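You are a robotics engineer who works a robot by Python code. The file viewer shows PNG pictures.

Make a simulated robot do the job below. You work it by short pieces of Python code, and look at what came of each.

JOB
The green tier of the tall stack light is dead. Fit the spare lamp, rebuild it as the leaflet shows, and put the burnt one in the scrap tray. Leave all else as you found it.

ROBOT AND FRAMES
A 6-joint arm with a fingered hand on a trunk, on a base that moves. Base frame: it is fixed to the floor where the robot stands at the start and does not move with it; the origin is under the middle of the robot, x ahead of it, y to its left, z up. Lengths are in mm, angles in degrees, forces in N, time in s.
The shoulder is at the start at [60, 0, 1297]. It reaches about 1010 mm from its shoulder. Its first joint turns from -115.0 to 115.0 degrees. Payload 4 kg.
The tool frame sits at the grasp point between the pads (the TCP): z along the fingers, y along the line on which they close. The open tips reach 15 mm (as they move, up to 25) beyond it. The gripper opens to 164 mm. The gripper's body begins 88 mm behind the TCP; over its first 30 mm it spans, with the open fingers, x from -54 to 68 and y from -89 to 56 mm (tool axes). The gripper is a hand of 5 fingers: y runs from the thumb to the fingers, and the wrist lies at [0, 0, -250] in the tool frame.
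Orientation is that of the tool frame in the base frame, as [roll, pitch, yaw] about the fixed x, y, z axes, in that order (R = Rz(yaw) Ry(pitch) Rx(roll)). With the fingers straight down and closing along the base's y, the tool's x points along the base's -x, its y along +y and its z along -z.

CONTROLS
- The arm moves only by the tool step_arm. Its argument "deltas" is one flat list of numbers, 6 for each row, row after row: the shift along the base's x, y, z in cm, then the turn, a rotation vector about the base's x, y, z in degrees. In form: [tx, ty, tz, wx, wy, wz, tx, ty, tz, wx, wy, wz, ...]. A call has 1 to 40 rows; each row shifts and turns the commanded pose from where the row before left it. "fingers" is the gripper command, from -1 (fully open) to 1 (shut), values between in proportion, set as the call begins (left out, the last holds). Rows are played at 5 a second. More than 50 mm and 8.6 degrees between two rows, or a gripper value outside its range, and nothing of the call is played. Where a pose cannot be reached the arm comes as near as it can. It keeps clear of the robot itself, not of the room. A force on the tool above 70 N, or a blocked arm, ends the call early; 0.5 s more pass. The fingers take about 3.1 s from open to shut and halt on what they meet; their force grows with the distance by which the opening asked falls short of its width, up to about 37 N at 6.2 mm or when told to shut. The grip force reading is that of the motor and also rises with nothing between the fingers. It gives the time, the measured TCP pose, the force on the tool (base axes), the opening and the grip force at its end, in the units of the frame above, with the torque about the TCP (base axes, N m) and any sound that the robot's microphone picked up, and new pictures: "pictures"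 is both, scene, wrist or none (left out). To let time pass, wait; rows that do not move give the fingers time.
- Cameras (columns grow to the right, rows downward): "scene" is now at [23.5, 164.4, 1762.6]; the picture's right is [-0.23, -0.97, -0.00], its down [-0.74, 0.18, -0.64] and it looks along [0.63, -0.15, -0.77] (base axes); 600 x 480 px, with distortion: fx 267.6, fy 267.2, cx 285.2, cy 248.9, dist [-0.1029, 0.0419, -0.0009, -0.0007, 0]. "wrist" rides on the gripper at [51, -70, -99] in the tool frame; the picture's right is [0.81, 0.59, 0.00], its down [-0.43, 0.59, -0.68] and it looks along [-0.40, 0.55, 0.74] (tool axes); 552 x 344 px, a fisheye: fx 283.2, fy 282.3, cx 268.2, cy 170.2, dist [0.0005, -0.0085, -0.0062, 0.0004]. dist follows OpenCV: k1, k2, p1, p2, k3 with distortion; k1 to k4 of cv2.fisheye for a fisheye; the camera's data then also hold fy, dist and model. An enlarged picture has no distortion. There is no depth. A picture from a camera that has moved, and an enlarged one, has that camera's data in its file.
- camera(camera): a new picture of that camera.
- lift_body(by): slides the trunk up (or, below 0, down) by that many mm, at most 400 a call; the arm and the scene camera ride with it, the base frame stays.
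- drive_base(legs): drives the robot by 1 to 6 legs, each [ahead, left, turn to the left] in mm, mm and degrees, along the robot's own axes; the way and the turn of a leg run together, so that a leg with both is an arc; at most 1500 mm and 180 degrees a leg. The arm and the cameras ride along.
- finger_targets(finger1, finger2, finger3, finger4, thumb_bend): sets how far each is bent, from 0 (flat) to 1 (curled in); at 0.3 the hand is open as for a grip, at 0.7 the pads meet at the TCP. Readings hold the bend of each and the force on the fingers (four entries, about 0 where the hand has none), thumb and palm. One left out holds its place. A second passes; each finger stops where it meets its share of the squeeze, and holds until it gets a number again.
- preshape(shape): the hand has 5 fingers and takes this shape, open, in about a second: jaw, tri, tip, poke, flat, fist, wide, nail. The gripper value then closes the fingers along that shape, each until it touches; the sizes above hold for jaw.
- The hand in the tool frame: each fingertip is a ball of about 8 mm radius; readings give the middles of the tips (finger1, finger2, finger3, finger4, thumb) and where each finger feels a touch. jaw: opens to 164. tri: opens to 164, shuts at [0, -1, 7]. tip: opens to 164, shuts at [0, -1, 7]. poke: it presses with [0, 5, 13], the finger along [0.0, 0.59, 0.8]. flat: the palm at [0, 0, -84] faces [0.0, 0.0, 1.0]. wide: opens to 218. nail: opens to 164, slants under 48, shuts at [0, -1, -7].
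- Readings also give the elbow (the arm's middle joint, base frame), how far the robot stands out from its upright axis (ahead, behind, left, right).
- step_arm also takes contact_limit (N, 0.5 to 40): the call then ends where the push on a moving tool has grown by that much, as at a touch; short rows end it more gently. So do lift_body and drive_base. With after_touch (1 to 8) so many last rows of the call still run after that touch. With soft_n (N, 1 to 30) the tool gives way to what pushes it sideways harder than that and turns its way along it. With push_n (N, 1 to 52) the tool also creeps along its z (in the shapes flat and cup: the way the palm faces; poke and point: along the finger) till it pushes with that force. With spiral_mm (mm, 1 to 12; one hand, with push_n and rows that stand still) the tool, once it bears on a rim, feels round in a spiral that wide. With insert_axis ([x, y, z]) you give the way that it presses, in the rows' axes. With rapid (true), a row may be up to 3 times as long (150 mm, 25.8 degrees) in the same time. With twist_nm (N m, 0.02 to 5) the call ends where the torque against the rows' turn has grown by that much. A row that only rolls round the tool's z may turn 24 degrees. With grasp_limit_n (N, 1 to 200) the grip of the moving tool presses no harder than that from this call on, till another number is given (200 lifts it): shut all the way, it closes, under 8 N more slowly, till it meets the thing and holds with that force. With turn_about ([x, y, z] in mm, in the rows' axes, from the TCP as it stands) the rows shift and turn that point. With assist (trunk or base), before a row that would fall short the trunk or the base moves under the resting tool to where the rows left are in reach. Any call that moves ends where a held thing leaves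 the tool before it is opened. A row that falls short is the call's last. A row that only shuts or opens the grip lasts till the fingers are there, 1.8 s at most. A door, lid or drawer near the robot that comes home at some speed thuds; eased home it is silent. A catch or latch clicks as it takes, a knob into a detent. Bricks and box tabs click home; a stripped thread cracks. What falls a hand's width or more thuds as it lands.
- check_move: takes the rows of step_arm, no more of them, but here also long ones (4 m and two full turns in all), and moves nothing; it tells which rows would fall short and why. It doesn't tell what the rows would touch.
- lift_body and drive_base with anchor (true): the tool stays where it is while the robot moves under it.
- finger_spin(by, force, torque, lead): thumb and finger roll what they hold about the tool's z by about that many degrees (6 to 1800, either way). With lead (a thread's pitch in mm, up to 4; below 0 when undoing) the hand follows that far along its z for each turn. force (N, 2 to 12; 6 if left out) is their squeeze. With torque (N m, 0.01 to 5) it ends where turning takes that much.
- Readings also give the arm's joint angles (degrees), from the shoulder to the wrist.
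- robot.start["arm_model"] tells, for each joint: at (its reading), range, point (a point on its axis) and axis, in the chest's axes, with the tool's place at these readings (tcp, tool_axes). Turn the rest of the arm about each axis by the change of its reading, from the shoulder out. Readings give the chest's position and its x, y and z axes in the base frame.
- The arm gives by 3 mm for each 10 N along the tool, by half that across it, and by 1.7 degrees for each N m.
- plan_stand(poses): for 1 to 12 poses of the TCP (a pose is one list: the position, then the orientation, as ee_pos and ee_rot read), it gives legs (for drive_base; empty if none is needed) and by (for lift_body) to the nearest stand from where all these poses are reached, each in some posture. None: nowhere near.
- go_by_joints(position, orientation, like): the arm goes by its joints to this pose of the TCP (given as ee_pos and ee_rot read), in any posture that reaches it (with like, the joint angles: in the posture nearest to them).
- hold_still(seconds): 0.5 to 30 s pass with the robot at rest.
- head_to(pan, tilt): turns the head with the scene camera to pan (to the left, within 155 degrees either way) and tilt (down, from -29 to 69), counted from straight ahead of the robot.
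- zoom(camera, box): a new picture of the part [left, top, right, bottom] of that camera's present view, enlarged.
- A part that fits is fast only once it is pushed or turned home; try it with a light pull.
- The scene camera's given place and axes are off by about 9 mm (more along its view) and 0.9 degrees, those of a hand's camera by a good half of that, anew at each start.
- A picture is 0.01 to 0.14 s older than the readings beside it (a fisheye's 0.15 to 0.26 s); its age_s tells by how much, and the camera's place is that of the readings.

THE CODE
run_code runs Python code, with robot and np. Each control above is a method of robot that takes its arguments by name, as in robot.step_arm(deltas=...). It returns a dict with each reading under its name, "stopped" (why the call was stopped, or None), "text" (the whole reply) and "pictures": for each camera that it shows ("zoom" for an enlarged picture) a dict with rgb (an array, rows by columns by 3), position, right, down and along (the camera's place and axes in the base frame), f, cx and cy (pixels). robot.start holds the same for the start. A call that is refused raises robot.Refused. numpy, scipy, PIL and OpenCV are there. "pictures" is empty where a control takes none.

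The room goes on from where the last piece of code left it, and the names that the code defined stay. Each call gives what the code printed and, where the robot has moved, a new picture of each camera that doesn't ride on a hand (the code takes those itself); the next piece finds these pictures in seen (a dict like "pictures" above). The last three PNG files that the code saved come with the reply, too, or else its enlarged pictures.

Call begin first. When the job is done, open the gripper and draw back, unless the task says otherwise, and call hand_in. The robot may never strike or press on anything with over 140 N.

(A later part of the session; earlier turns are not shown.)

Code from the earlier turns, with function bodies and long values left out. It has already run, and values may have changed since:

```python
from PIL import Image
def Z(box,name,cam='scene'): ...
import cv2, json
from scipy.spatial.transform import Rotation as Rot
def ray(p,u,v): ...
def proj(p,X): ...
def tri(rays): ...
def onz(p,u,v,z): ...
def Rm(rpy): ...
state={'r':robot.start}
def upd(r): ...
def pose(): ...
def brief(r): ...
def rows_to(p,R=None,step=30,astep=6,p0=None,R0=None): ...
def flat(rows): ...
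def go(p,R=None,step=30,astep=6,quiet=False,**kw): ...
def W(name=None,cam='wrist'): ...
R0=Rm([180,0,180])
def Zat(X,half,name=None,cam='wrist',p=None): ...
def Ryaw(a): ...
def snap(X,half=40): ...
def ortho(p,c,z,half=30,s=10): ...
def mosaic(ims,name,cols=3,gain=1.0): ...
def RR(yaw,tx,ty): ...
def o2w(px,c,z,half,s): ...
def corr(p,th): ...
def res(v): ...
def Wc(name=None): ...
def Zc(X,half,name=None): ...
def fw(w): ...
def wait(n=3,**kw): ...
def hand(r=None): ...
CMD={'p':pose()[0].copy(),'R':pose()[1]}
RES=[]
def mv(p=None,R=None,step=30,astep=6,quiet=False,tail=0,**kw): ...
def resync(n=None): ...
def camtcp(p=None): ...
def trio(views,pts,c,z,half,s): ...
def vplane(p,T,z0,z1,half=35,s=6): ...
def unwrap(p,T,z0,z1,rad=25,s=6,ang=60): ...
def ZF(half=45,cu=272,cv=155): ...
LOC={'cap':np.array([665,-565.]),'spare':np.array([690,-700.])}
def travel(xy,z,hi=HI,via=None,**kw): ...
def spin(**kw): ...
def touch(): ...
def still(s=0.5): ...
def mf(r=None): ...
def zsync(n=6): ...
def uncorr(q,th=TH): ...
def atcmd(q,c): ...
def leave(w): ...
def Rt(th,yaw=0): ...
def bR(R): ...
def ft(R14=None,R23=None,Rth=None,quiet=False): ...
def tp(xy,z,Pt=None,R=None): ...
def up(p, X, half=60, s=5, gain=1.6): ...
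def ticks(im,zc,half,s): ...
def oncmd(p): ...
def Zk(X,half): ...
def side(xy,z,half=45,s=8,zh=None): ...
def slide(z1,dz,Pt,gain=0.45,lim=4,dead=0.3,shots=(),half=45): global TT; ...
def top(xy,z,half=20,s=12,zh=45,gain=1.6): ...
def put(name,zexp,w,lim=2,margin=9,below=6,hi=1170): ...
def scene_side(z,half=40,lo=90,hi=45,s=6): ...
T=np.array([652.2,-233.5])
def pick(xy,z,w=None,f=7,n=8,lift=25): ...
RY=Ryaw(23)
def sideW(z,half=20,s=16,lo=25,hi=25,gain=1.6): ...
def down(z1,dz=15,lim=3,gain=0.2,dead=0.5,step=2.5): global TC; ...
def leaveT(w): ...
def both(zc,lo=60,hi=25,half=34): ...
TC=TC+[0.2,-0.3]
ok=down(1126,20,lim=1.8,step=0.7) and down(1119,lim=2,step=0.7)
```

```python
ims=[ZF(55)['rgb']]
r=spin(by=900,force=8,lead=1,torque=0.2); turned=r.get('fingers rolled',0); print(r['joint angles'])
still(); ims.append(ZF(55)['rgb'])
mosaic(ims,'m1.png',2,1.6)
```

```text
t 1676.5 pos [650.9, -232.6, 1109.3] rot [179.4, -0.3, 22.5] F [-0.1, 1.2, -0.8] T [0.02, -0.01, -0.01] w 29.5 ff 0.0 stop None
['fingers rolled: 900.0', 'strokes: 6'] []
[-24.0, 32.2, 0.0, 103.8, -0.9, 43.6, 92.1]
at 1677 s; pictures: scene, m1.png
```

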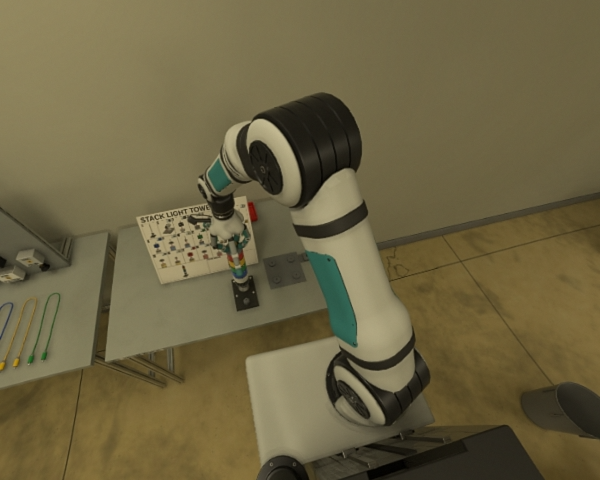

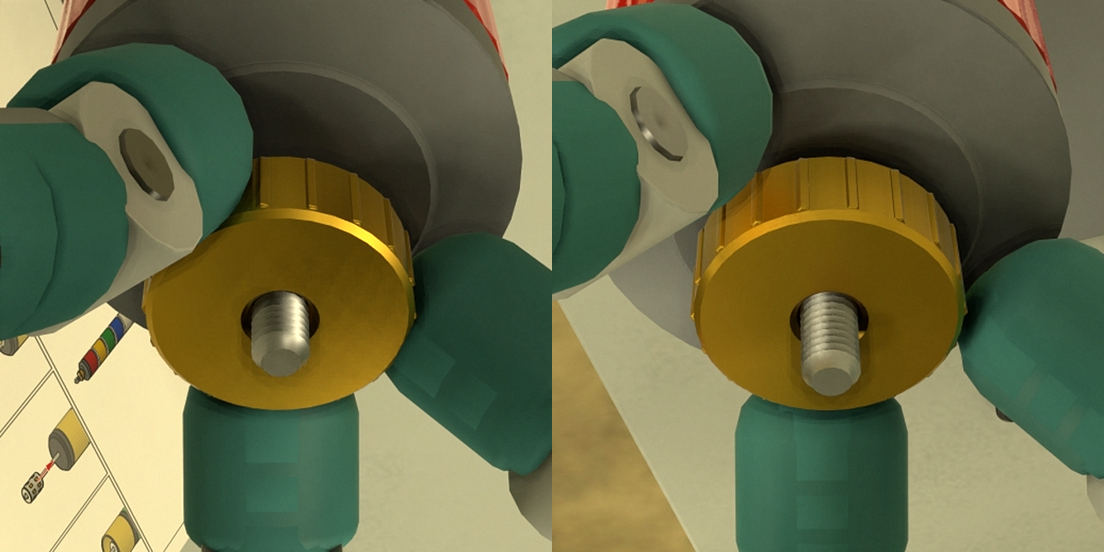

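```python
r=spin(by=1080,force=8,lead=1,torque=0.25); turned+=r.get('fingers rolled',0); print(turned,r['joint angles'])
still(); ims.append(ZF(55)['rgb'])
mosaic(ims,'m1.png',3,1.6)
```

```text
Traceback (most recent call last):
  File "code124", line 2, in <module>
    r=spin(by=1080,force=8,lead=1,torque=0.25); turned+=r.get('fingers rolled',0); print(turned,r['joint angles'])
  File "code42", line 5, in spin
    r=upd(robot.finger_spin(**kw)); brief(r)
          ~~~~~~~~~~~~~~~~~^^^^^^
Refused: the controller broke the call off; the robot may have moved
at 1741 s; pictures: scene
```

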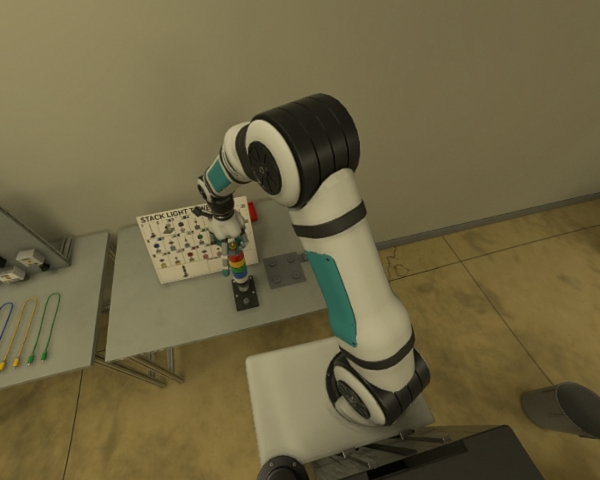

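```python
r=still(1); print(r['text'])
ims.append(ZF(55)['rgb'])
mosaic(ims,'m1.png',3,1.6)
p=Wc('m2.png')
```

```text
time: 1741.7
ee_pos: [652.4, -233.9, 1105.9]
ee_rot: [179.2, -0.6, 1.2]
wrist_force: [0.4, 0.6, -0.4]
mean force: [0.34, 0.38, 0.07]
torque: [-0.03, 0.01, -0.02]
gripper_width: 23.9
finger_force: 9.9
shape: tip
bend: [0.26, 0.65, 0.65, 0.25, 0.64]
finger forces: [0.1, 5.5, 5.8, 0.1, 8.4, 0.1]
fingertips: [[90.5, -28.5, 5.0], [11.6, 14.6, 7.7], [-11.3, 14.4, 6.2], [-90.7, -30.5, 3.9], [-0.3, -18.8, 5.8]]
touch: [-, [8.5, 10.1, 7.3], [-7.8, 11.7, 6.6], -, [-1.2, -13.6, 5.8]]
joint angles: [-24.1, 32.5, 0.0, 103.6, -1.4, 43.6, 113.9]
elbow: [367.7, -357.1, 1622.2]
trunk travel left (down, up): [-874.0, 116.0]
robot x, y, heading: [101.6, -447.0, -0.1]
stands out: [650.0, 332.0, 314.0, 308.0]
chest position: [106.5, -445.6, 1344.6]
chest axes: [[1.0, 0.0001, -0.0016], [-0.0001, 1.0, -0.0017], [0.0016, 0.0017, 1.0]]
head pan, tilt: [-13.0, 55.0]
at 1742 s; pictures: scene, m1.png, m2.png
```

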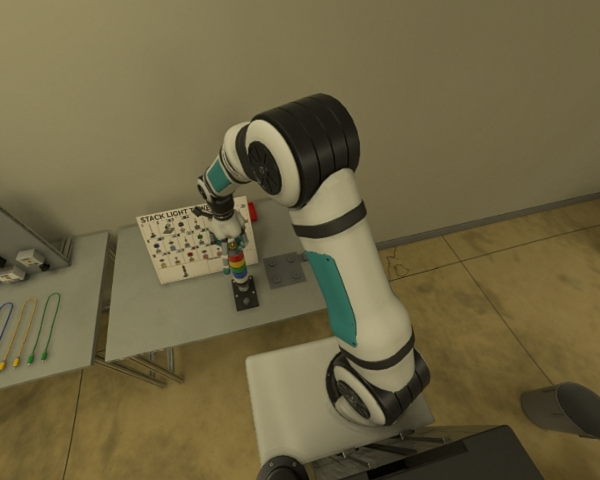

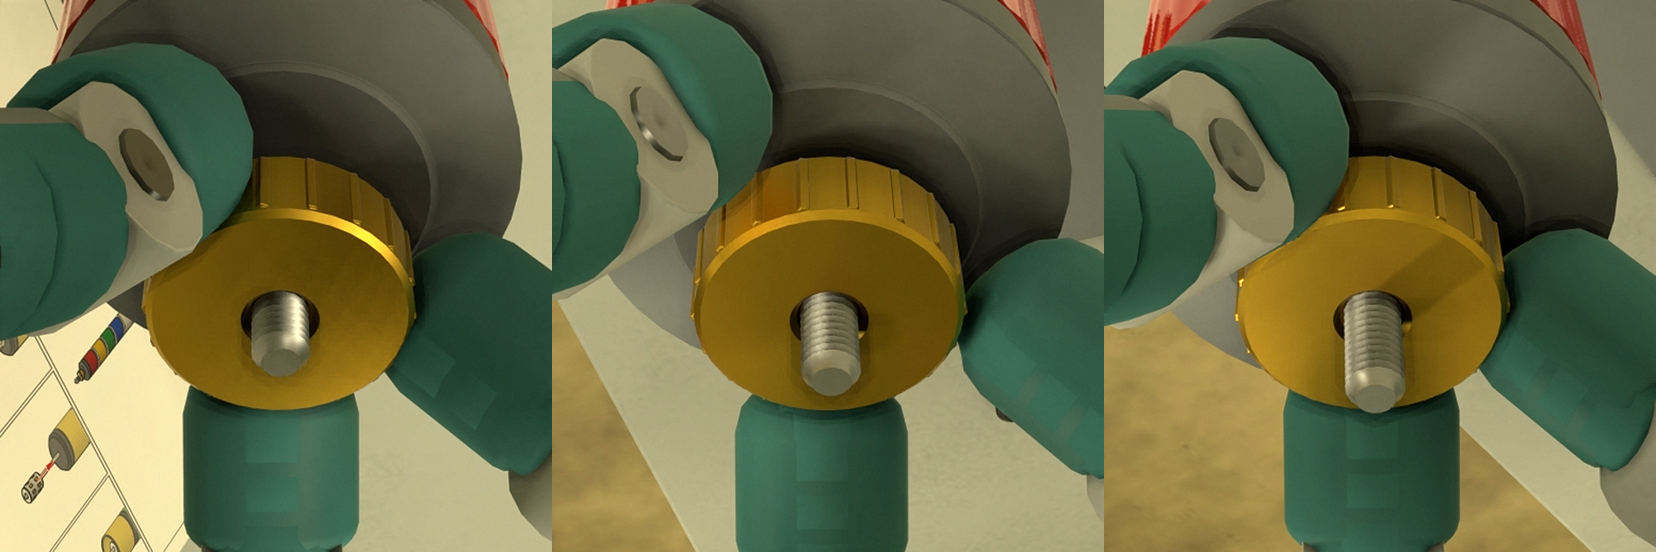

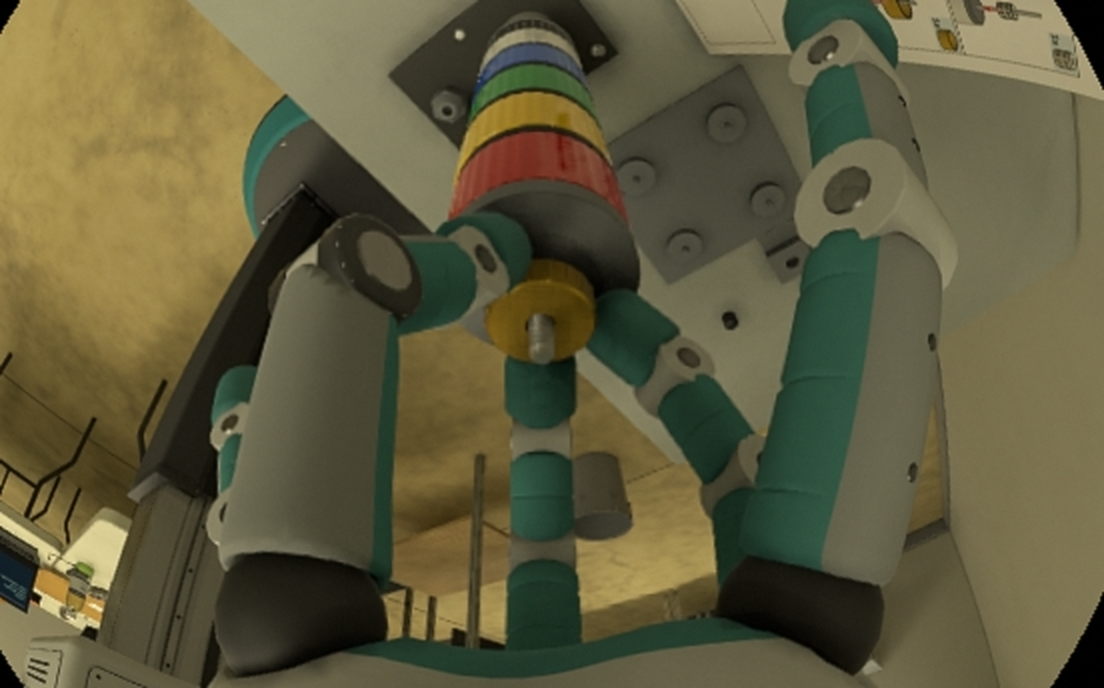

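```python
ims=[ZF(55)['rgb']]; tot=0
for k in range(10):
    r=upd(robot.step_arm(deltas=[0,0,0,0,0,-2]*2+[0]*12,twist_nm=0.3)); tot+=4
    print(tot,r['ee_rot'],r['torque'],r['wrist_force'],r['stopped'],[l for l in r['text'].split('\n') if 'heard' in l])
    if r['stopped'] or r['torque'][2]>0.22: break
still(); ims.append(ZF(55)['rgb']); print(state['r']['torque'])
mosaic(ims,'m1.png',2,1.6)
```

```text
4 [178.9, -0.4, -2.4] [-0.02, 0.0, 0.02] [0.2, -1.8, 0.2] None []
8 [179.2, -0.5, -6.5] [-0.05, 0.02, 0.09] [-1.7, -2.0, -0.7] None []
12 [179.0, -0.8, -10.2] [-0.02, -0.02, 0.1] [0.0, -1.4, -0.5] None []
16 [179.3, -0.6, -14.6] [-0.01, 0.01, 0.12] [2.4, -2.2, 0.2] None []
20 [179.2, -0.7, -18.4] [0.0, 0.02, 0.07] [0.6, -1.5, 0.1] None []
24 [179.0, -0.6, -22.3] [-0.04, 0.02, 0.16] [0.6, -0.8, -0.3] None []
28 [178.9, -0.7, -26.4] [-0.02, 0.0, 0.14] [0.5, -1.0, 0.6] None []
32 [179.1, -0.4, -30.3] [0.0, 0.01, 0.12] [1.3, -0.4, -0.6] None []
36 [179.0, -0.4, -34.4] [0.01, 0.01, 0.17] [0.8, -1.1, 0.0] None []
40 [179.3, -0.6, -38.4] [-0.02, -0.01, 0.18] [0.8, 1.5, 0.9] None []
[0.0, 0.0, 0.17]
at 1752 s; pictures: scene, m1.png
```

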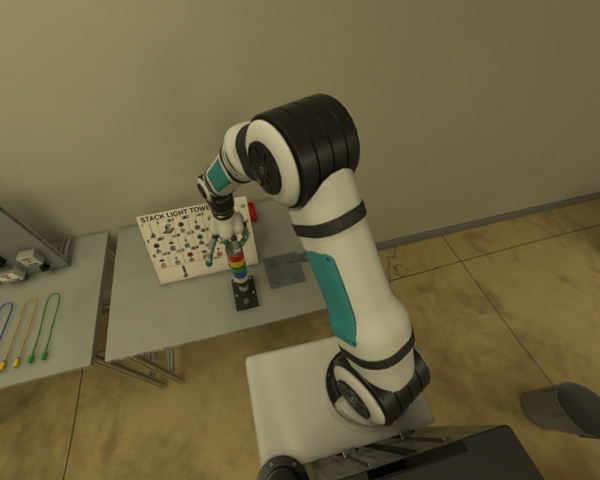

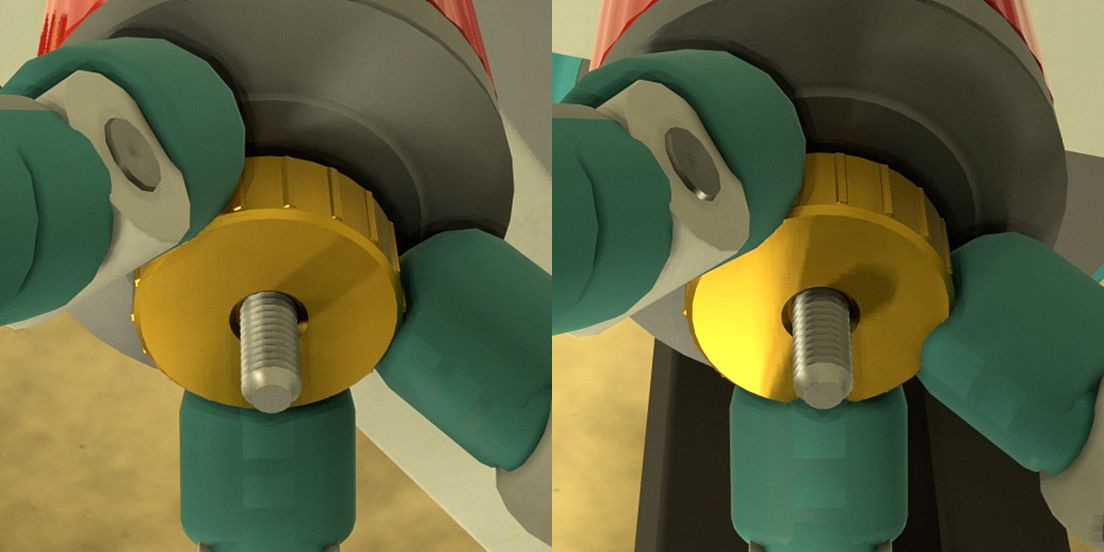

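```python
wait(6,fingers=fw(46)); still()
CMD['p'],CMD['R']=pose()[0].copy(),pose()[1]
mv(CMD['p']+[0,0,40],step=5,quiet=True)
r=mv([652.3,-233.4,1150],Ryaw(-110),astep=8,quiet=True); r=mv([652.3,-233.4,1150],Ryaw(0),astep=8,quiet=True,tail=2); print(r['joint angles']); RES.clear()
for q in [[0,-20,0],[0,0,0],[20,0,0],[0,0,0],[-20,0,0],[0,0,0],[0,20,0],[0,0,0]]:
    mv(np.array([652.3,-233.4,1160])+q,tail=2,quiet=True)
resync()
mv([652.3,-233.4,1125],R0,step=5,quiet=True); mv([652.3,-233.4,1107],step=2,contact_limit=2,tail=1)
r=wait(10,fingers=1,grasp_limit_n=16); still(1); print(mf(),state['r']['torque']); hand()
F=mf(); mv(CMD['p']+np.r_[np.clip(F[:2]*0.18,-1,1),0],quiet=True); still(1); print(mf())
ims=[ZF(55)['rgb']]; tot=0; log=[]
for k in range(16):
    r=upd(robot.step_arm(deltas=[0,0,0,0,0,-2]*2+[0]*12,twist_nm=0.3)); tot+=4; log.append(r['torque'][2])
    print(tot,r['ee_rot'],r['torque'],r['wrist_force'],r['stopped'],[l for l in r['text'].split('\n') if 'heard' in l])
    if r['stopped'] or (len(log)>1 and np.mean(log[-2:])>0.29): break
still(); ims.append(ZF(55)['rgb']); print(state['r']['torque'])
mosaic(ims,'m1.png',2,1.6)
```

```text
[-23.5, 28.2, 0.0, 103.2, 0.6, 48.4, -66.8]
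resync [-0.42  0.73 -0.51  0.3   0.09 -0.1 ] 8
cmd [ 652.3 -233.4 1107. ] t 1775.3 pos [653.9, -233.7, 1107.6] rot [179.7, -0.1, 179.9] F [-0.1, 0.9, 0.5] T [0.04, -0.04, 0.01] w 45.7 ff 0.1 stop None
[-2.02  2.41  0.12] [0.09, 0.04, 0.02]
w 21.5 ff 16.5 [0.1, 14.2, 8.8, 0.0, 14.0, 0.0] tips [[89.7, -29.5, 5.2], [11.9, 14.8, 6.6], [-11.2, 15.3, 7.0], [-89.9, -28.8, 5.5], [-0.1, -18.4, 6.5]]
[-0.69  0.13  0.11]
4 [-179.9, -0.4, 176.2] [-0.01, 0.02, 0.11] [1.0, -1.8, -0.2] None []
8 [-179.9, 0.1, 172.3] [0.07, 0.07, 0.17] [0.7, -1.6, 1.0] None []
12 [-179.8, 0.1, 168.5] [0.06, 0.02, 0.17] [0.1, -1.6, 1.5] None []
16 [-179.8, -0.1, 164.5] [0.03, -0.02, 0.17] [-0.1, -1.2, 0.4] None []
20 [-179.9, -0.1, 160.2] [-0.05, 0.0, 0.03] [-0.7, -0.9, -0.2] None []
24 [179.9, 0.1, 156.1] [-0.03, -0.01, 0.14] [1.0, -2.5, 0.3] None []
28 [-179.9, 0.0, 152.5] [-0.01, 0.01, 0.13] [0.9, -2.3, -0.3] None []
32 [-179.7, 0.0, 148.4] [-0.02, 0.02, 0.15] [0.4, 0.1, 0.2] None []
36 [-179.8, 0.3, 144.2] [-0.05, -0.02, 0.19] [-0.2, -1.2, 0.1] None []
40 [-179.8, 0.3, 140.5] [-0.01, -0.04, 0.19] [1.2, 2.4, 0.0] None []
44 [179.8, 0.0, 136.3] [0.04, -0.06, 0.17] [1.5, 2.1, -0.2] None []
48 [179.8, 0.0, 132.5] [0.05, -0.02, 0.24] [1.0, 2.9, -0.4] None []
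52 [179.8, 0.0, 128.4] [0.05, -0.03, 0.17] [0.7, 3.0, -0.1] None []
56 [-179.8, 0.3, 124.4] [0.01, -0.01, 0.22] [-0.4, 2.4, 0.0] None []
60 [-179.9, -0.2, 120.5] [0.04, -0.01, 0.19] [0.6, 2.8, -0.5] None []
64 [-180.0, -0.1, 116.6] [0.04, -0.02, 0.19] [0.5, 3.3, 0.8] None []
[0.04, -0.07, 0.22]
at 1797 s; pictures: scene, m1.png
```

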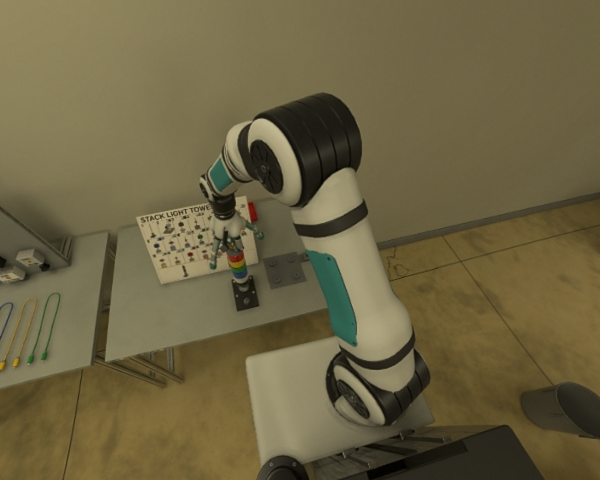

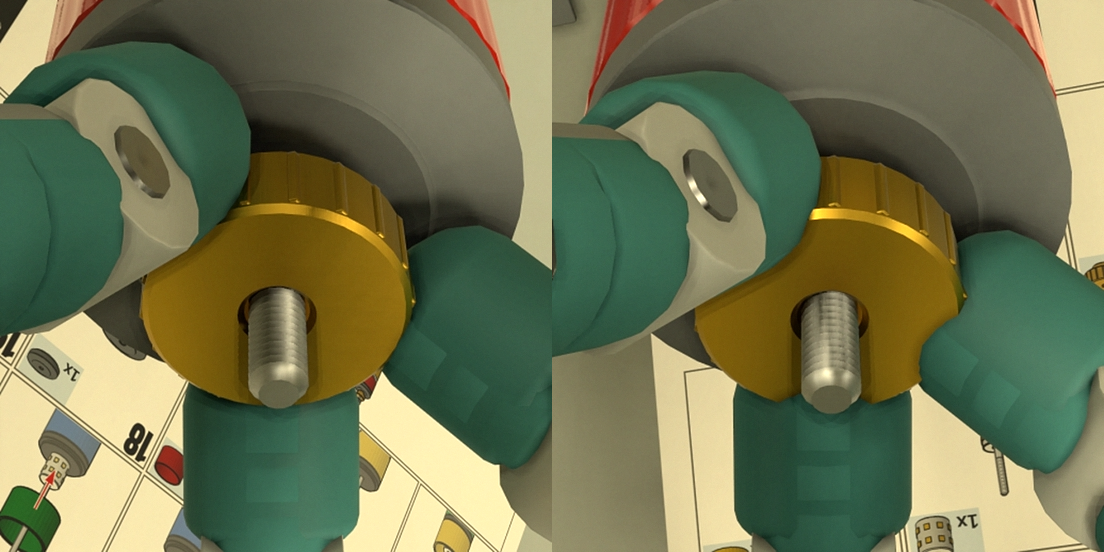

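```python
wait(6,fingers=fw(48)); still()
CMD['R']=Rot.from_rotvec([0,0,-64],degrees=True)*CMD['R']
xy=CMD['p'][:2].copy()
mv([*xy,1150],step=5,quiet=True); mv([*xy,1150],R0,astep=8,quiet=True)
r=upd(robot.preshape(shape='jaw')); mv([*xy,1130],fingers=fw(46),tail=12,quiet=True)
def knurl():
    still(0.6); zk=Zk([*xy,1103],50); th=np.radians(np.arange(150,290,0.2)); zz=np.arange(1107,1093,-0.1)
    P=np.stack([xy[0]+14.3*np.cos(th)[None]+0*zz[:,None],xy[1]+14.3*np.sin(th)[None]+0*zz[:,None],zz[:,None]+0*th[None]],-1)
    uv=proj(zk,P.reshape(-1,3)).astype(np.float32).reshape(len(zz),len(th),2)
    return np.clip(cv2.remap(zk['rgb'],uv[...,0],uv[...,1],cv2.INTER_CUBIC)*1.8,0,255).astype(np.uint8)
mv([*xy,1106],step=2,contact_limit=2,tail=1)
ks=[knurl()]
r=wait(10,fingers=1,grasp_limit_n=16); still(1); print(mf(),state['r']['torque']); hand(); touch()
F=mf(); mv(CMD['p']+np.r_[np.clip(F[:2]*0.18,-1,1),0],quiet=True); still(1); print(mf())
ks.append(knurl()); tot=0
for k in range(4):
    r=upd(robot.step_arm(deltas=[0,0,0,0,0,-1]*3+[0]*12,twist_nm=0.35)); tot+=3
    if not r['stopped']: CMD['R']=Rot.from_rotvec([0,0,-3],degrees=True)*CMD['R']
    else: CMD['R']=pose()[1]
    ks.append(knurl()); tz=(r['torque'][2]+state['r']['torque'][2])/2
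    print(tot,r['ee_rot'],tz,r['wrist_force'],r['stopped'],[l for l in r['text'].split('\n') if 'heard' in l])
    if r['stopped'] or tz>0.33: break
mosaic(ks,'m1.png',1)
```

```text
cmd [ 651.94 -232.97 1106.  ] t 1810.6 pos [652.6, -234.9, 1106.0] rot [-179.7, 0.0, 179.9] F [-0.3, 0.1, 0.6] T [0.02, -0.03, 0.02] w 46.5 ff 0.1 stop None
[-1.44 -0.12  0.28] [0.02, 0.01, -0.08]
w 21.5 ff 16.1 [13.5, 14.0, 12.3, 13.7, 12.2, 0.0] tips [[15.0, -6.1, 5.5], [10.1, 14.2, 5.6], [-9.7, 13.6, 4.4], [-14.1, -4.5, 5.2], [0.2, -15.2, 5.6]]
touch [[11.9, -4.9, 5.5], [9.1, 11.6, 4.6], [-8.9, 12.5, 5.1], [-12.4, -4.6, 4.8], [0.7, -12.8, 5.0]]
[-1.09 -0.37  0.25]
3 [-179.9, -0.2, 177.1] 0.055 [0.6, -2.0, -0.5] None []
6 [180.0, 0.1, 174.4] 0.1 [0.1, -1.3, 0.5] None []
9 [-179.7, -0.2, 171.4] 0.11 [0.9, 1.7, 0.4] None []
12 [-179.8, 0.2, 168.3] 0.165 [-0.9, 3.2, 1.0] None []
at 1825 s; pictures: scene, m1.png
```

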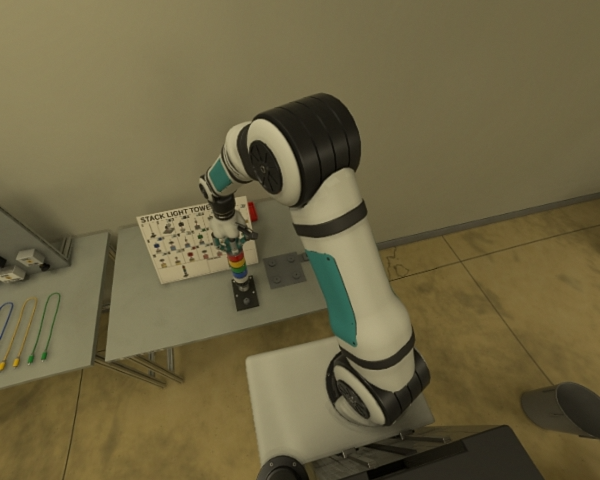

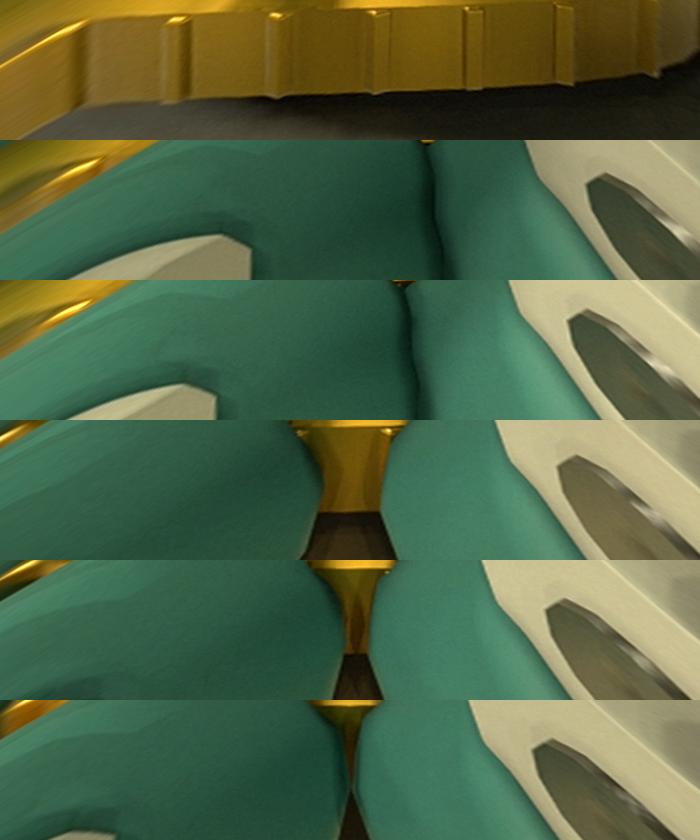

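```python
for k in range(6):
    r=upd(robot.step_arm(deltas=[0,0,0,0,0,-1]*3+[0]*12,twist_nm=0.35)); tot+=3
    if not r['stopped']: CMD['R']=Rot.from_rotvec([0,0,-3],degrees=True)*CMD['R']
    else: CMD['R']=pose()[1]
    still(); tz=(r['torque'][2]+state['r']['torque'][2])/2
    print(tot,r['ee_rot'],tz,r['wrist_force'],r['stopped'],[l for l in r['text'].split('\n') if 'heard' in l])
    if r['stopped'] or tz>0.33: break
hand()
wait(6,fingers=fw(46)); mv([*xy,1106],R0,quiet=True,tail=1)
mosaic([ks[0],knurl()],'m1.png',1)
mosaic([ZF(55)['rgb']],'m2.png',1,1.6)
```

```text
15 [180.0, 0.0, 165.4] 0.22499999999999998 [0.9, 2.3, 0.7] None []
18 [-179.9, 0.1, 162.8] 0.195 [-1.1, 4.0, 1.0] None []
21 [-179.6, 0.0, 159.6] 0.195 [-1.2, 3.2, 0.5] None []
24 [-180.0, 0.2, 156.6] 0.21500000000000002 [0.9, 2.3, 0.7] None []
27 [-179.8, 0.0, 153.6] 0.24 [-1.1, 4.1, -0.1] None []
30 [180.0, 0.0, 150.6] 0.21000000000000002 [-1.8, 3.7, 0.7] None []
w 20.8 ff 16.1 [15.1, 10.0, 11.3, 15.3, 13.4, 0.1] tips [[15.0, -5.1, 5.1], [8.8, 12.9, 5.1], [-11.6, 13.0, 5.3], [-14.2, -5.5, 5.4], [-0.3, -15.6, 4.6]]
at 1840 s; pictures: scene, m1.png, m2.png
```

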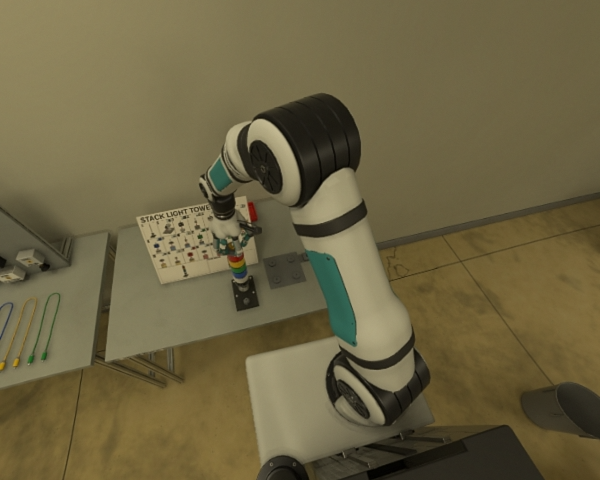

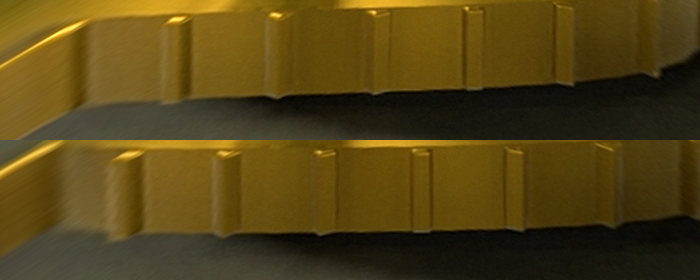

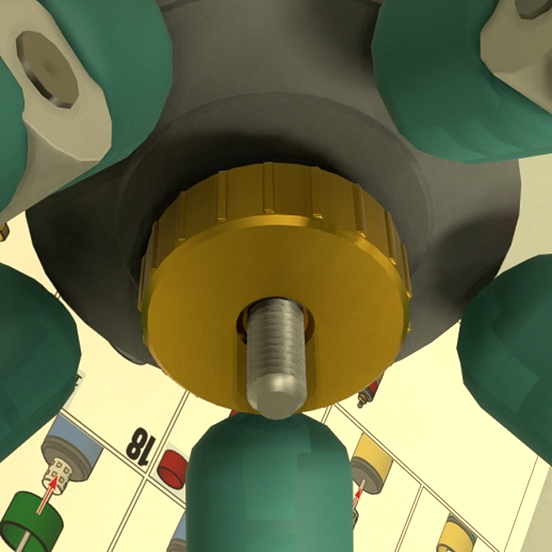

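```python
mv([*xy,1145],step=5,quiet=True); r=upd(robot.preshape(shape='tip')); mv([*xy,1130],fingers=fw(46),tail=12,quiet=True)
mv([*xy,1105.7],step=2,contact_limit=2,tail=1,quiet=True)
ks=[knurl()]
r=wait(10,fingers=1,grasp_limit_n=14); still(1); print(mf(),state['r']['torque']); hand(); touch()
ks.append(knurl()); tot=0
for k in range(7):
    r=upd(robot.step_arm(deltas=[0,0,0,0,0,-1]*3+[0]*12,twist_nm=0.35)); tot+=3
    if not r['stopped']: CMD['R']=Rot.from_rotvec([0,0,-3],degrees=True)*CMD['R']
    else: CMD['R']=pose()[1]
    ks.append(knurl()); tz=(r['torque'][2]+state['r']['torque'][2])/2
    print(tot,r['ee_rot'],tz,r['wrist_force'],r['stopped'],[l for l in r['text'].split('\n') if 'heard' in l])
    if r['stopped'] or tz>0.33: break
mosaic(ks,'m1.png',1)
```

```text
[0.26 0.77 8.4 ] [0.03, -0.06, 0.05]
w 14.2 ff 12.3 [0.0, 0.1, 0.1, 0.0, 0.0, 0.0] tips [[89.3, -28.7, 5.8], [10.5, 12.4, 6.0], [-9.7, 13.4, 7.5], [-94.1, -31.1, 3.1], [0.1, -14.7, 6.1]]
touch None
3 [-180.0, -0.2, 177.4] -0.025 [0.8, 0.6, 3.0] None []
6 [-179.8, 0.1, 174.1] 0.035 [2.8, 1.8, 0.3] None []
9 [-179.9, 0.0, 170.9] 0.015 [0.2, 1.3, 11.6] None []
12 [-179.8, 0.0, 168.0] 0.045 [1.4, 0.5, 2.1] None []
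15 [-179.8, 0.0, 165.3] 0.01 [2.0, 0.9, 1.0] None []
18 [-179.9, 0.1, 162.1] 0.07 [0.3, -0.2, 12.5] None []
21 [-179.7, 0.0, 159.3] 0.0 [1.6, 0.3, 2.8] None []
at 1868 s; pictures: scene, m1.png
```

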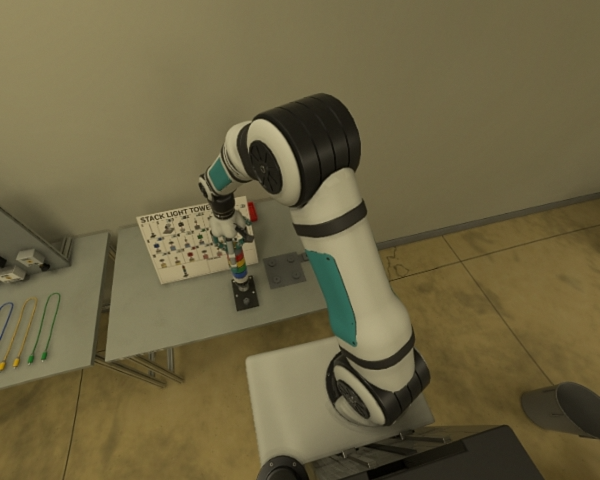

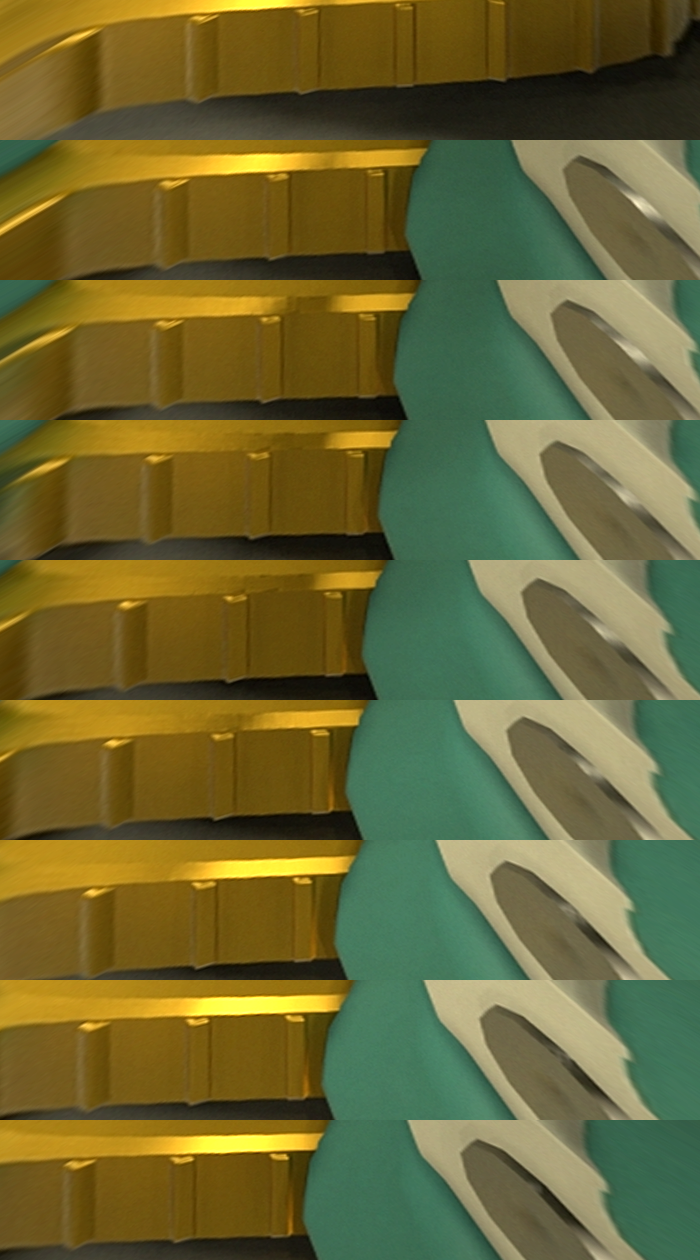

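```python
import inspect
print(CMD, pose())
```

```text
{'p': array([ 651.94, -232.97, 1105.7 ]), 'R': Rotation.from_matrix(array([[-0.93,  0.36,  0.  ],
                            [ 0.36,  0.93,  0.  ],
                            [-0.  ,  0.  , -1.  ]]))} (array([ 651.2, -234.4, 1108.1]), Rotation.from_matrix(array([[-0.94,  0.35, -0.  ],
                            [ 0.35,  0.94, -0.  ],
                            [ 0.  , -0.01, -1.  ]])))
at 1868 s; pictures: none, as the robot has not moved
```

```python
a=ZF(55)['rgb']
r=wait(6,fingers=fw(46)); still(1); brief(state['r']); print(mf())
b=ZF(55)['rgb']
RES.clear()
for z in (1107,1108,1109,1110): mv([*xy,z],quiet=True,tail=2)
print(np.array(RES))
c=ZF(55)['rgb']
mosaic([a,b,c],'a.png',3,1.5)
```

```text
t 1871.5 pos [652.4, -234.7, 1105.6] rot [-179.7, 0.0, 159.2] F [0.4, 1.2, 0.2] T [-0.02, 0.0, 0.01] w 44.8 ff 0.0 stop None
[0.2  0.23 0.12]
[[ 1.06 -0.53 -1.1  -0.28  0.11  0.2 ]
 [-0.14 -2.13 -1.6  -0.28  0.11  0.2 ]
 [ 0.46 -0.73 -0.6  -0.28  0.11  0.2 ]
 [ 0.16 -1.53 -1.1  -0.28  0.11  0.2 ]]
at 1875 s; pictures: scene, a.png
```

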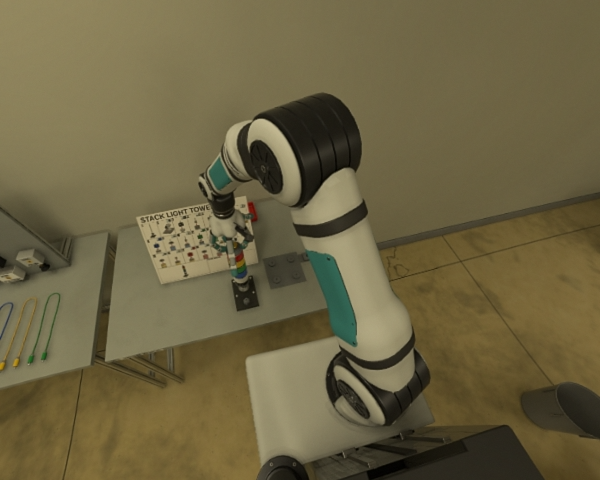

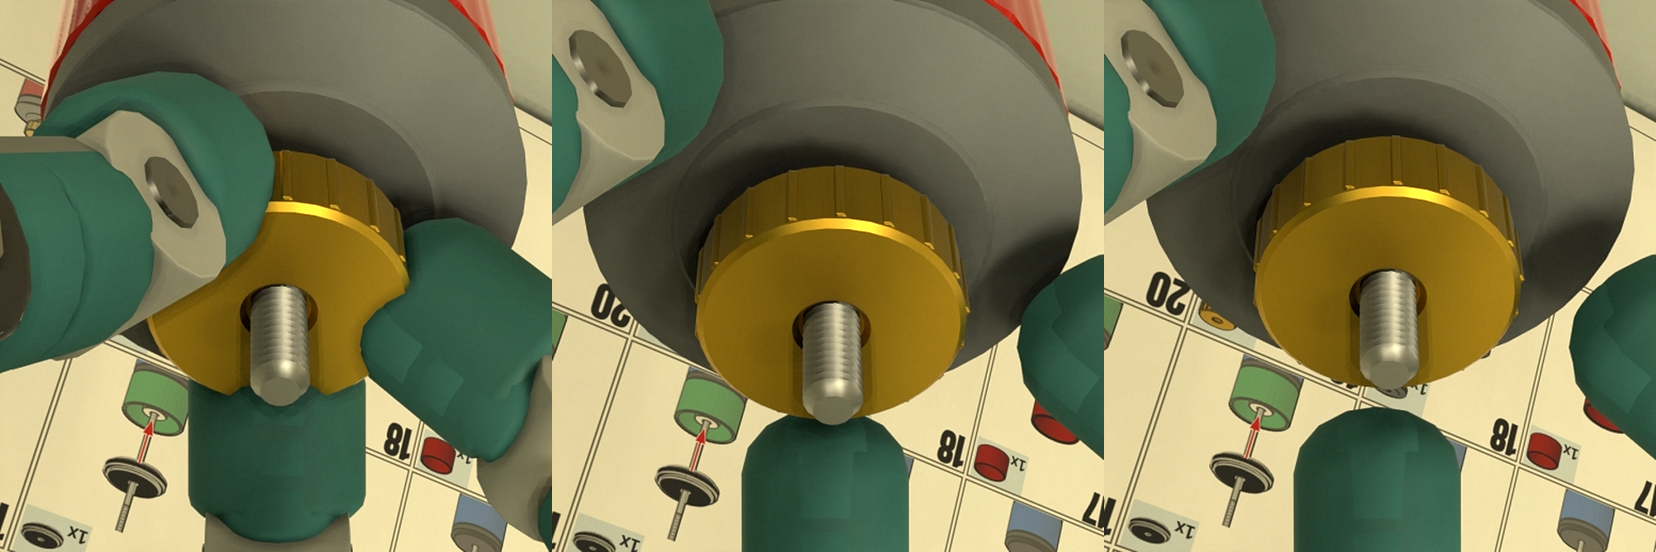

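```python
def yaw_of(R): 
    x=R.apply([-1,0,0]); return np.degrees(np.arctan2(x[1],x[0]))
print(yaw_of(CMD['R']), yaw_of(Ryaw(23)))
xy=np.array([651.9,-232.5])
mv([*xy,1110],Ryaw(10),quiet=True,tail=2)
mv([*xy,1108],quiet=True,tail=2); still(1)
A=ZF(55)['rgb']
r=wait(8,fingers=1,grasp_limit_n=8); still(1); hand(); touch(); print(mf(),state['r']['wrist_torque'] if 'wrist_torque' in state['r'] else state['r'].keys())
B=ZF(55)['rgb']
mosaic([A,B],'a.png',2,1.5)
```

```text
-21.0 22.999999999999996
w 21.8 ff 5.2 [0.0, 2.9, 5.3, 0.1, 5.4, 0.1] tips [[91.1, -28.6, 4.1], [12.2, 15.8, 7.5], [-11.4, 15.6, 8.4], [-92.1, -30.2, 3.7], [0.0, -18.9, 6.7]]
touch [None, [8.2, 11.4, 7.1], [-8.1, 10.7, 8.0], None, [0.6, -13.4, 6.7]]
[0.93 1.23 0.13] dict_keys(['stopped', 'text', 'time', 'ee_pos', 'ee_rot', 'wrist_force', 'mean force', 'torque', 'gripper_width', 'finger_force', 'shape', 'bend', 'finger forces', 'fingertips', 'touch', 'joint angles', 'elbow', 'trunk travel left (down, up)', 'robot x, y, heading', 'stands out', 'chest position', 'chest axes', 'head pan, tilt', 'pictures'])
at 1882 s; pictures: scene, a.png
```

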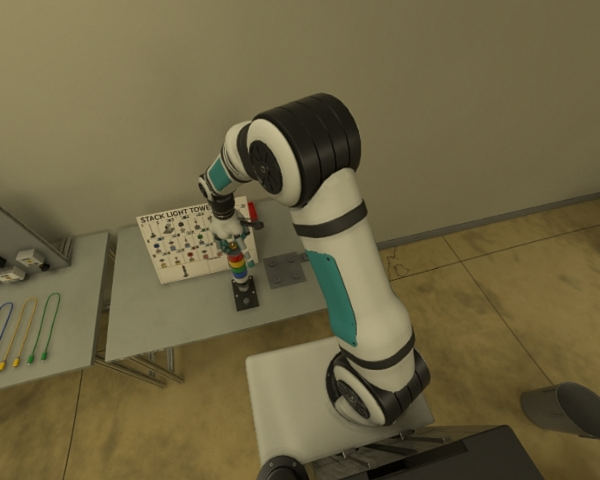

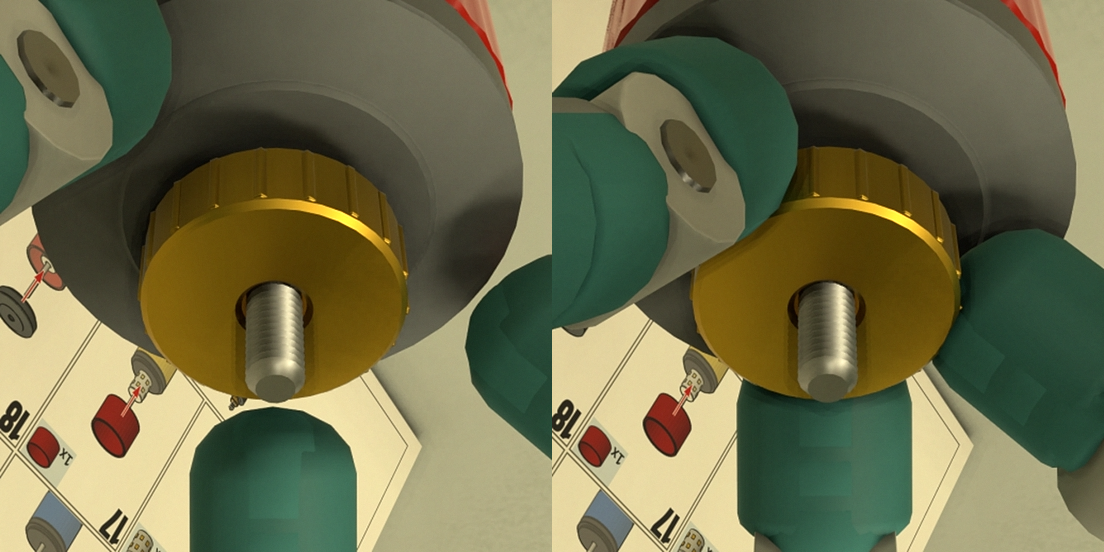

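```python
ims=[B]
for a in (7,4,1,-2):
    r=mv([*xy,1108],Ryaw(a),astep=1.5,quiet=True,twist_nm=0.3); still(1)
    print(a,r['stopped'],state['r']['torque'],mf(),state['r']['gripper_width'],state['r']['finger forces'],round(yaw_of(Rm(state['r']['ee_rot'])),1))
    ims.append(ZF(55)['rgb'])
r=wait(6,fingers=fw(46)); still(1)
mv([*xy,1108],Ryaw(10),quiet=True,tail=2); still(1)
C=ZF(55)['rgb']; print(round(yaw_of(Rm(state['r']['ee_rot'])),1))
mosaic([i[100:330,120:440] for i in ims],'a.png',5,1.7)
mosaic([cv2.resize(i[100:420,120:440],None,fx=2,fy=2) for i in (A,C)],'b.png',2,1.7)
```

```text
7 None [0.01, 0.0, 0.11] [1.26 2.01 0.57] 21.1 [0.0, 4.6, 6.9, 0.0, 7.8, 0.0] 7.1
4 None [0.01, -0.02, 0.14] [ 1.46  1.53 -0.02] 21.1 [0.0, 4.3, 7.0, 0.1, 8.1, 0.0] 4.4
1 None [0.0, 0.0, 0.2] [0.78 2.29 0.2 ] 21.2 [0.0, 4.8, 7.3, 0.1, 8.0, 0.0] 1.5
-2 None [0.02, -0.06, 0.04] [ 4.8   0.79 -0.04] 21.7 [0.1, 5.9, 4.8, 0.0, 8.6, 0.0] -2.0
10.0
at 1896 s; pictures: scene, a.png, b.png
```

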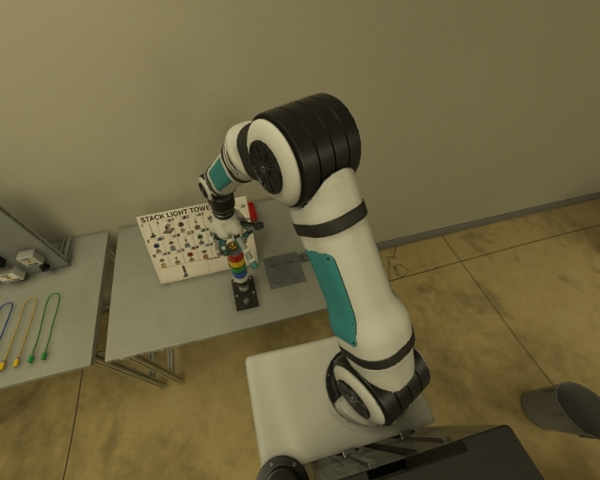

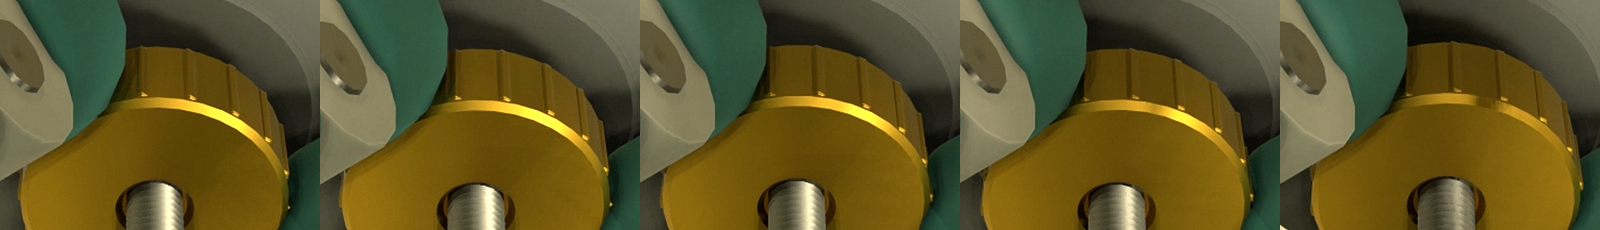

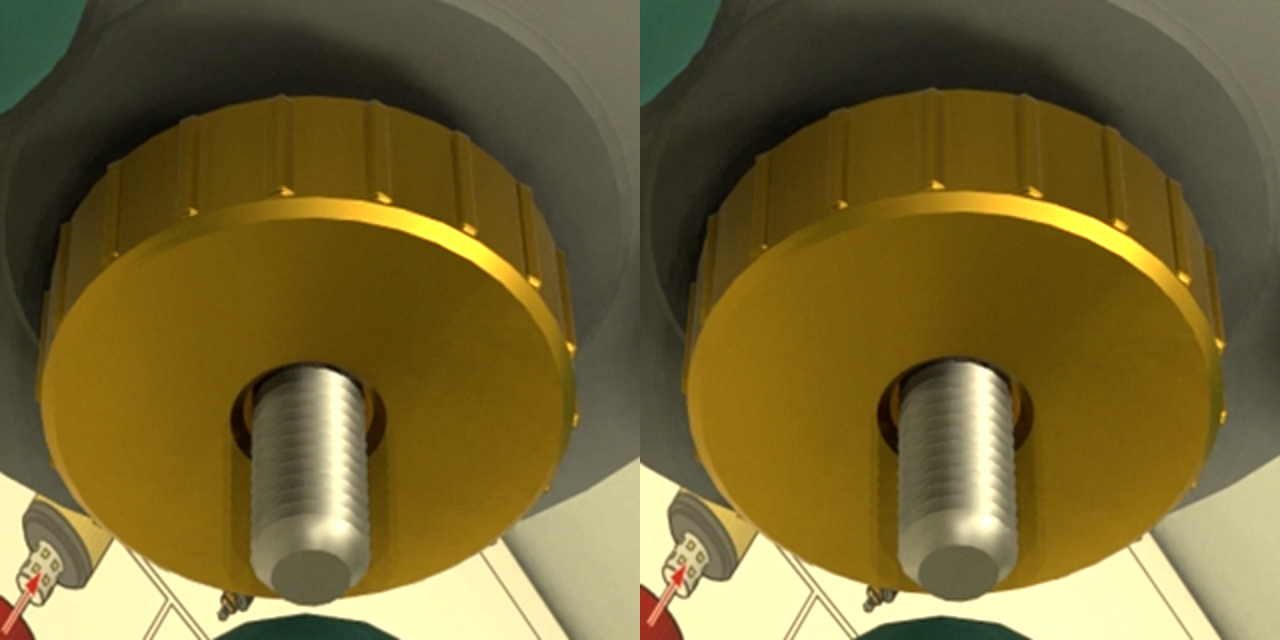

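```python
RES.clear()
for z in np.linspace(1108,1170,6)[1:]: mv([*xy,z],step=10,quiet=True,tail=1)
mv([*xy,1170],RY,quiet=True,tail=2)
print(np.array(RES)); 
p=robot.camera(camera='wrist')['pictures']['wrist']
Image.fromarray(cv2.resize(p['rgb'][::-1,::-1],None,fx=2,fy=2)).save('a.png')
print(LOC, TC, T)
```

```text
[[ 1.7  -0.3  -0.3  -0.18 -0.13 -0.  ]
 [ 1.   -1.1   0.3  -0.18 -0.13 -0.  ]
 [-0.4  -0.7   1.3  -0.18 -0.13 -0.  ]
 [ 0.2  -0.5   0.   -0.18 -0.13 -0.  ]
 [ 1.3   0.   -1.2  -0.18 -0.13 -0.  ]
 [ 0.9  -0.7  -0.4   0.13 -0.05  0.1 ]]
{'cap': array([ 665., -565.]), 'spare': array([ 575.4, -563.6]), 'nut': array([ 745.4, -454.9]), 'lid': array([ 742.2, -370.5]), 'red': array([ 578., -565.]), 'rlamp': array([ 845., -530.]), 'div15': array([ 576.9, -564.2]), 'yellow': array([ 556., -425.]), 'ylamp': array([ 845., -440.]), 'burnt': array([ 785., -640.])} [ 652.8  -233.83] [ 652.2 -233.5]
at 1901 s; pictures: scene, a.png
```

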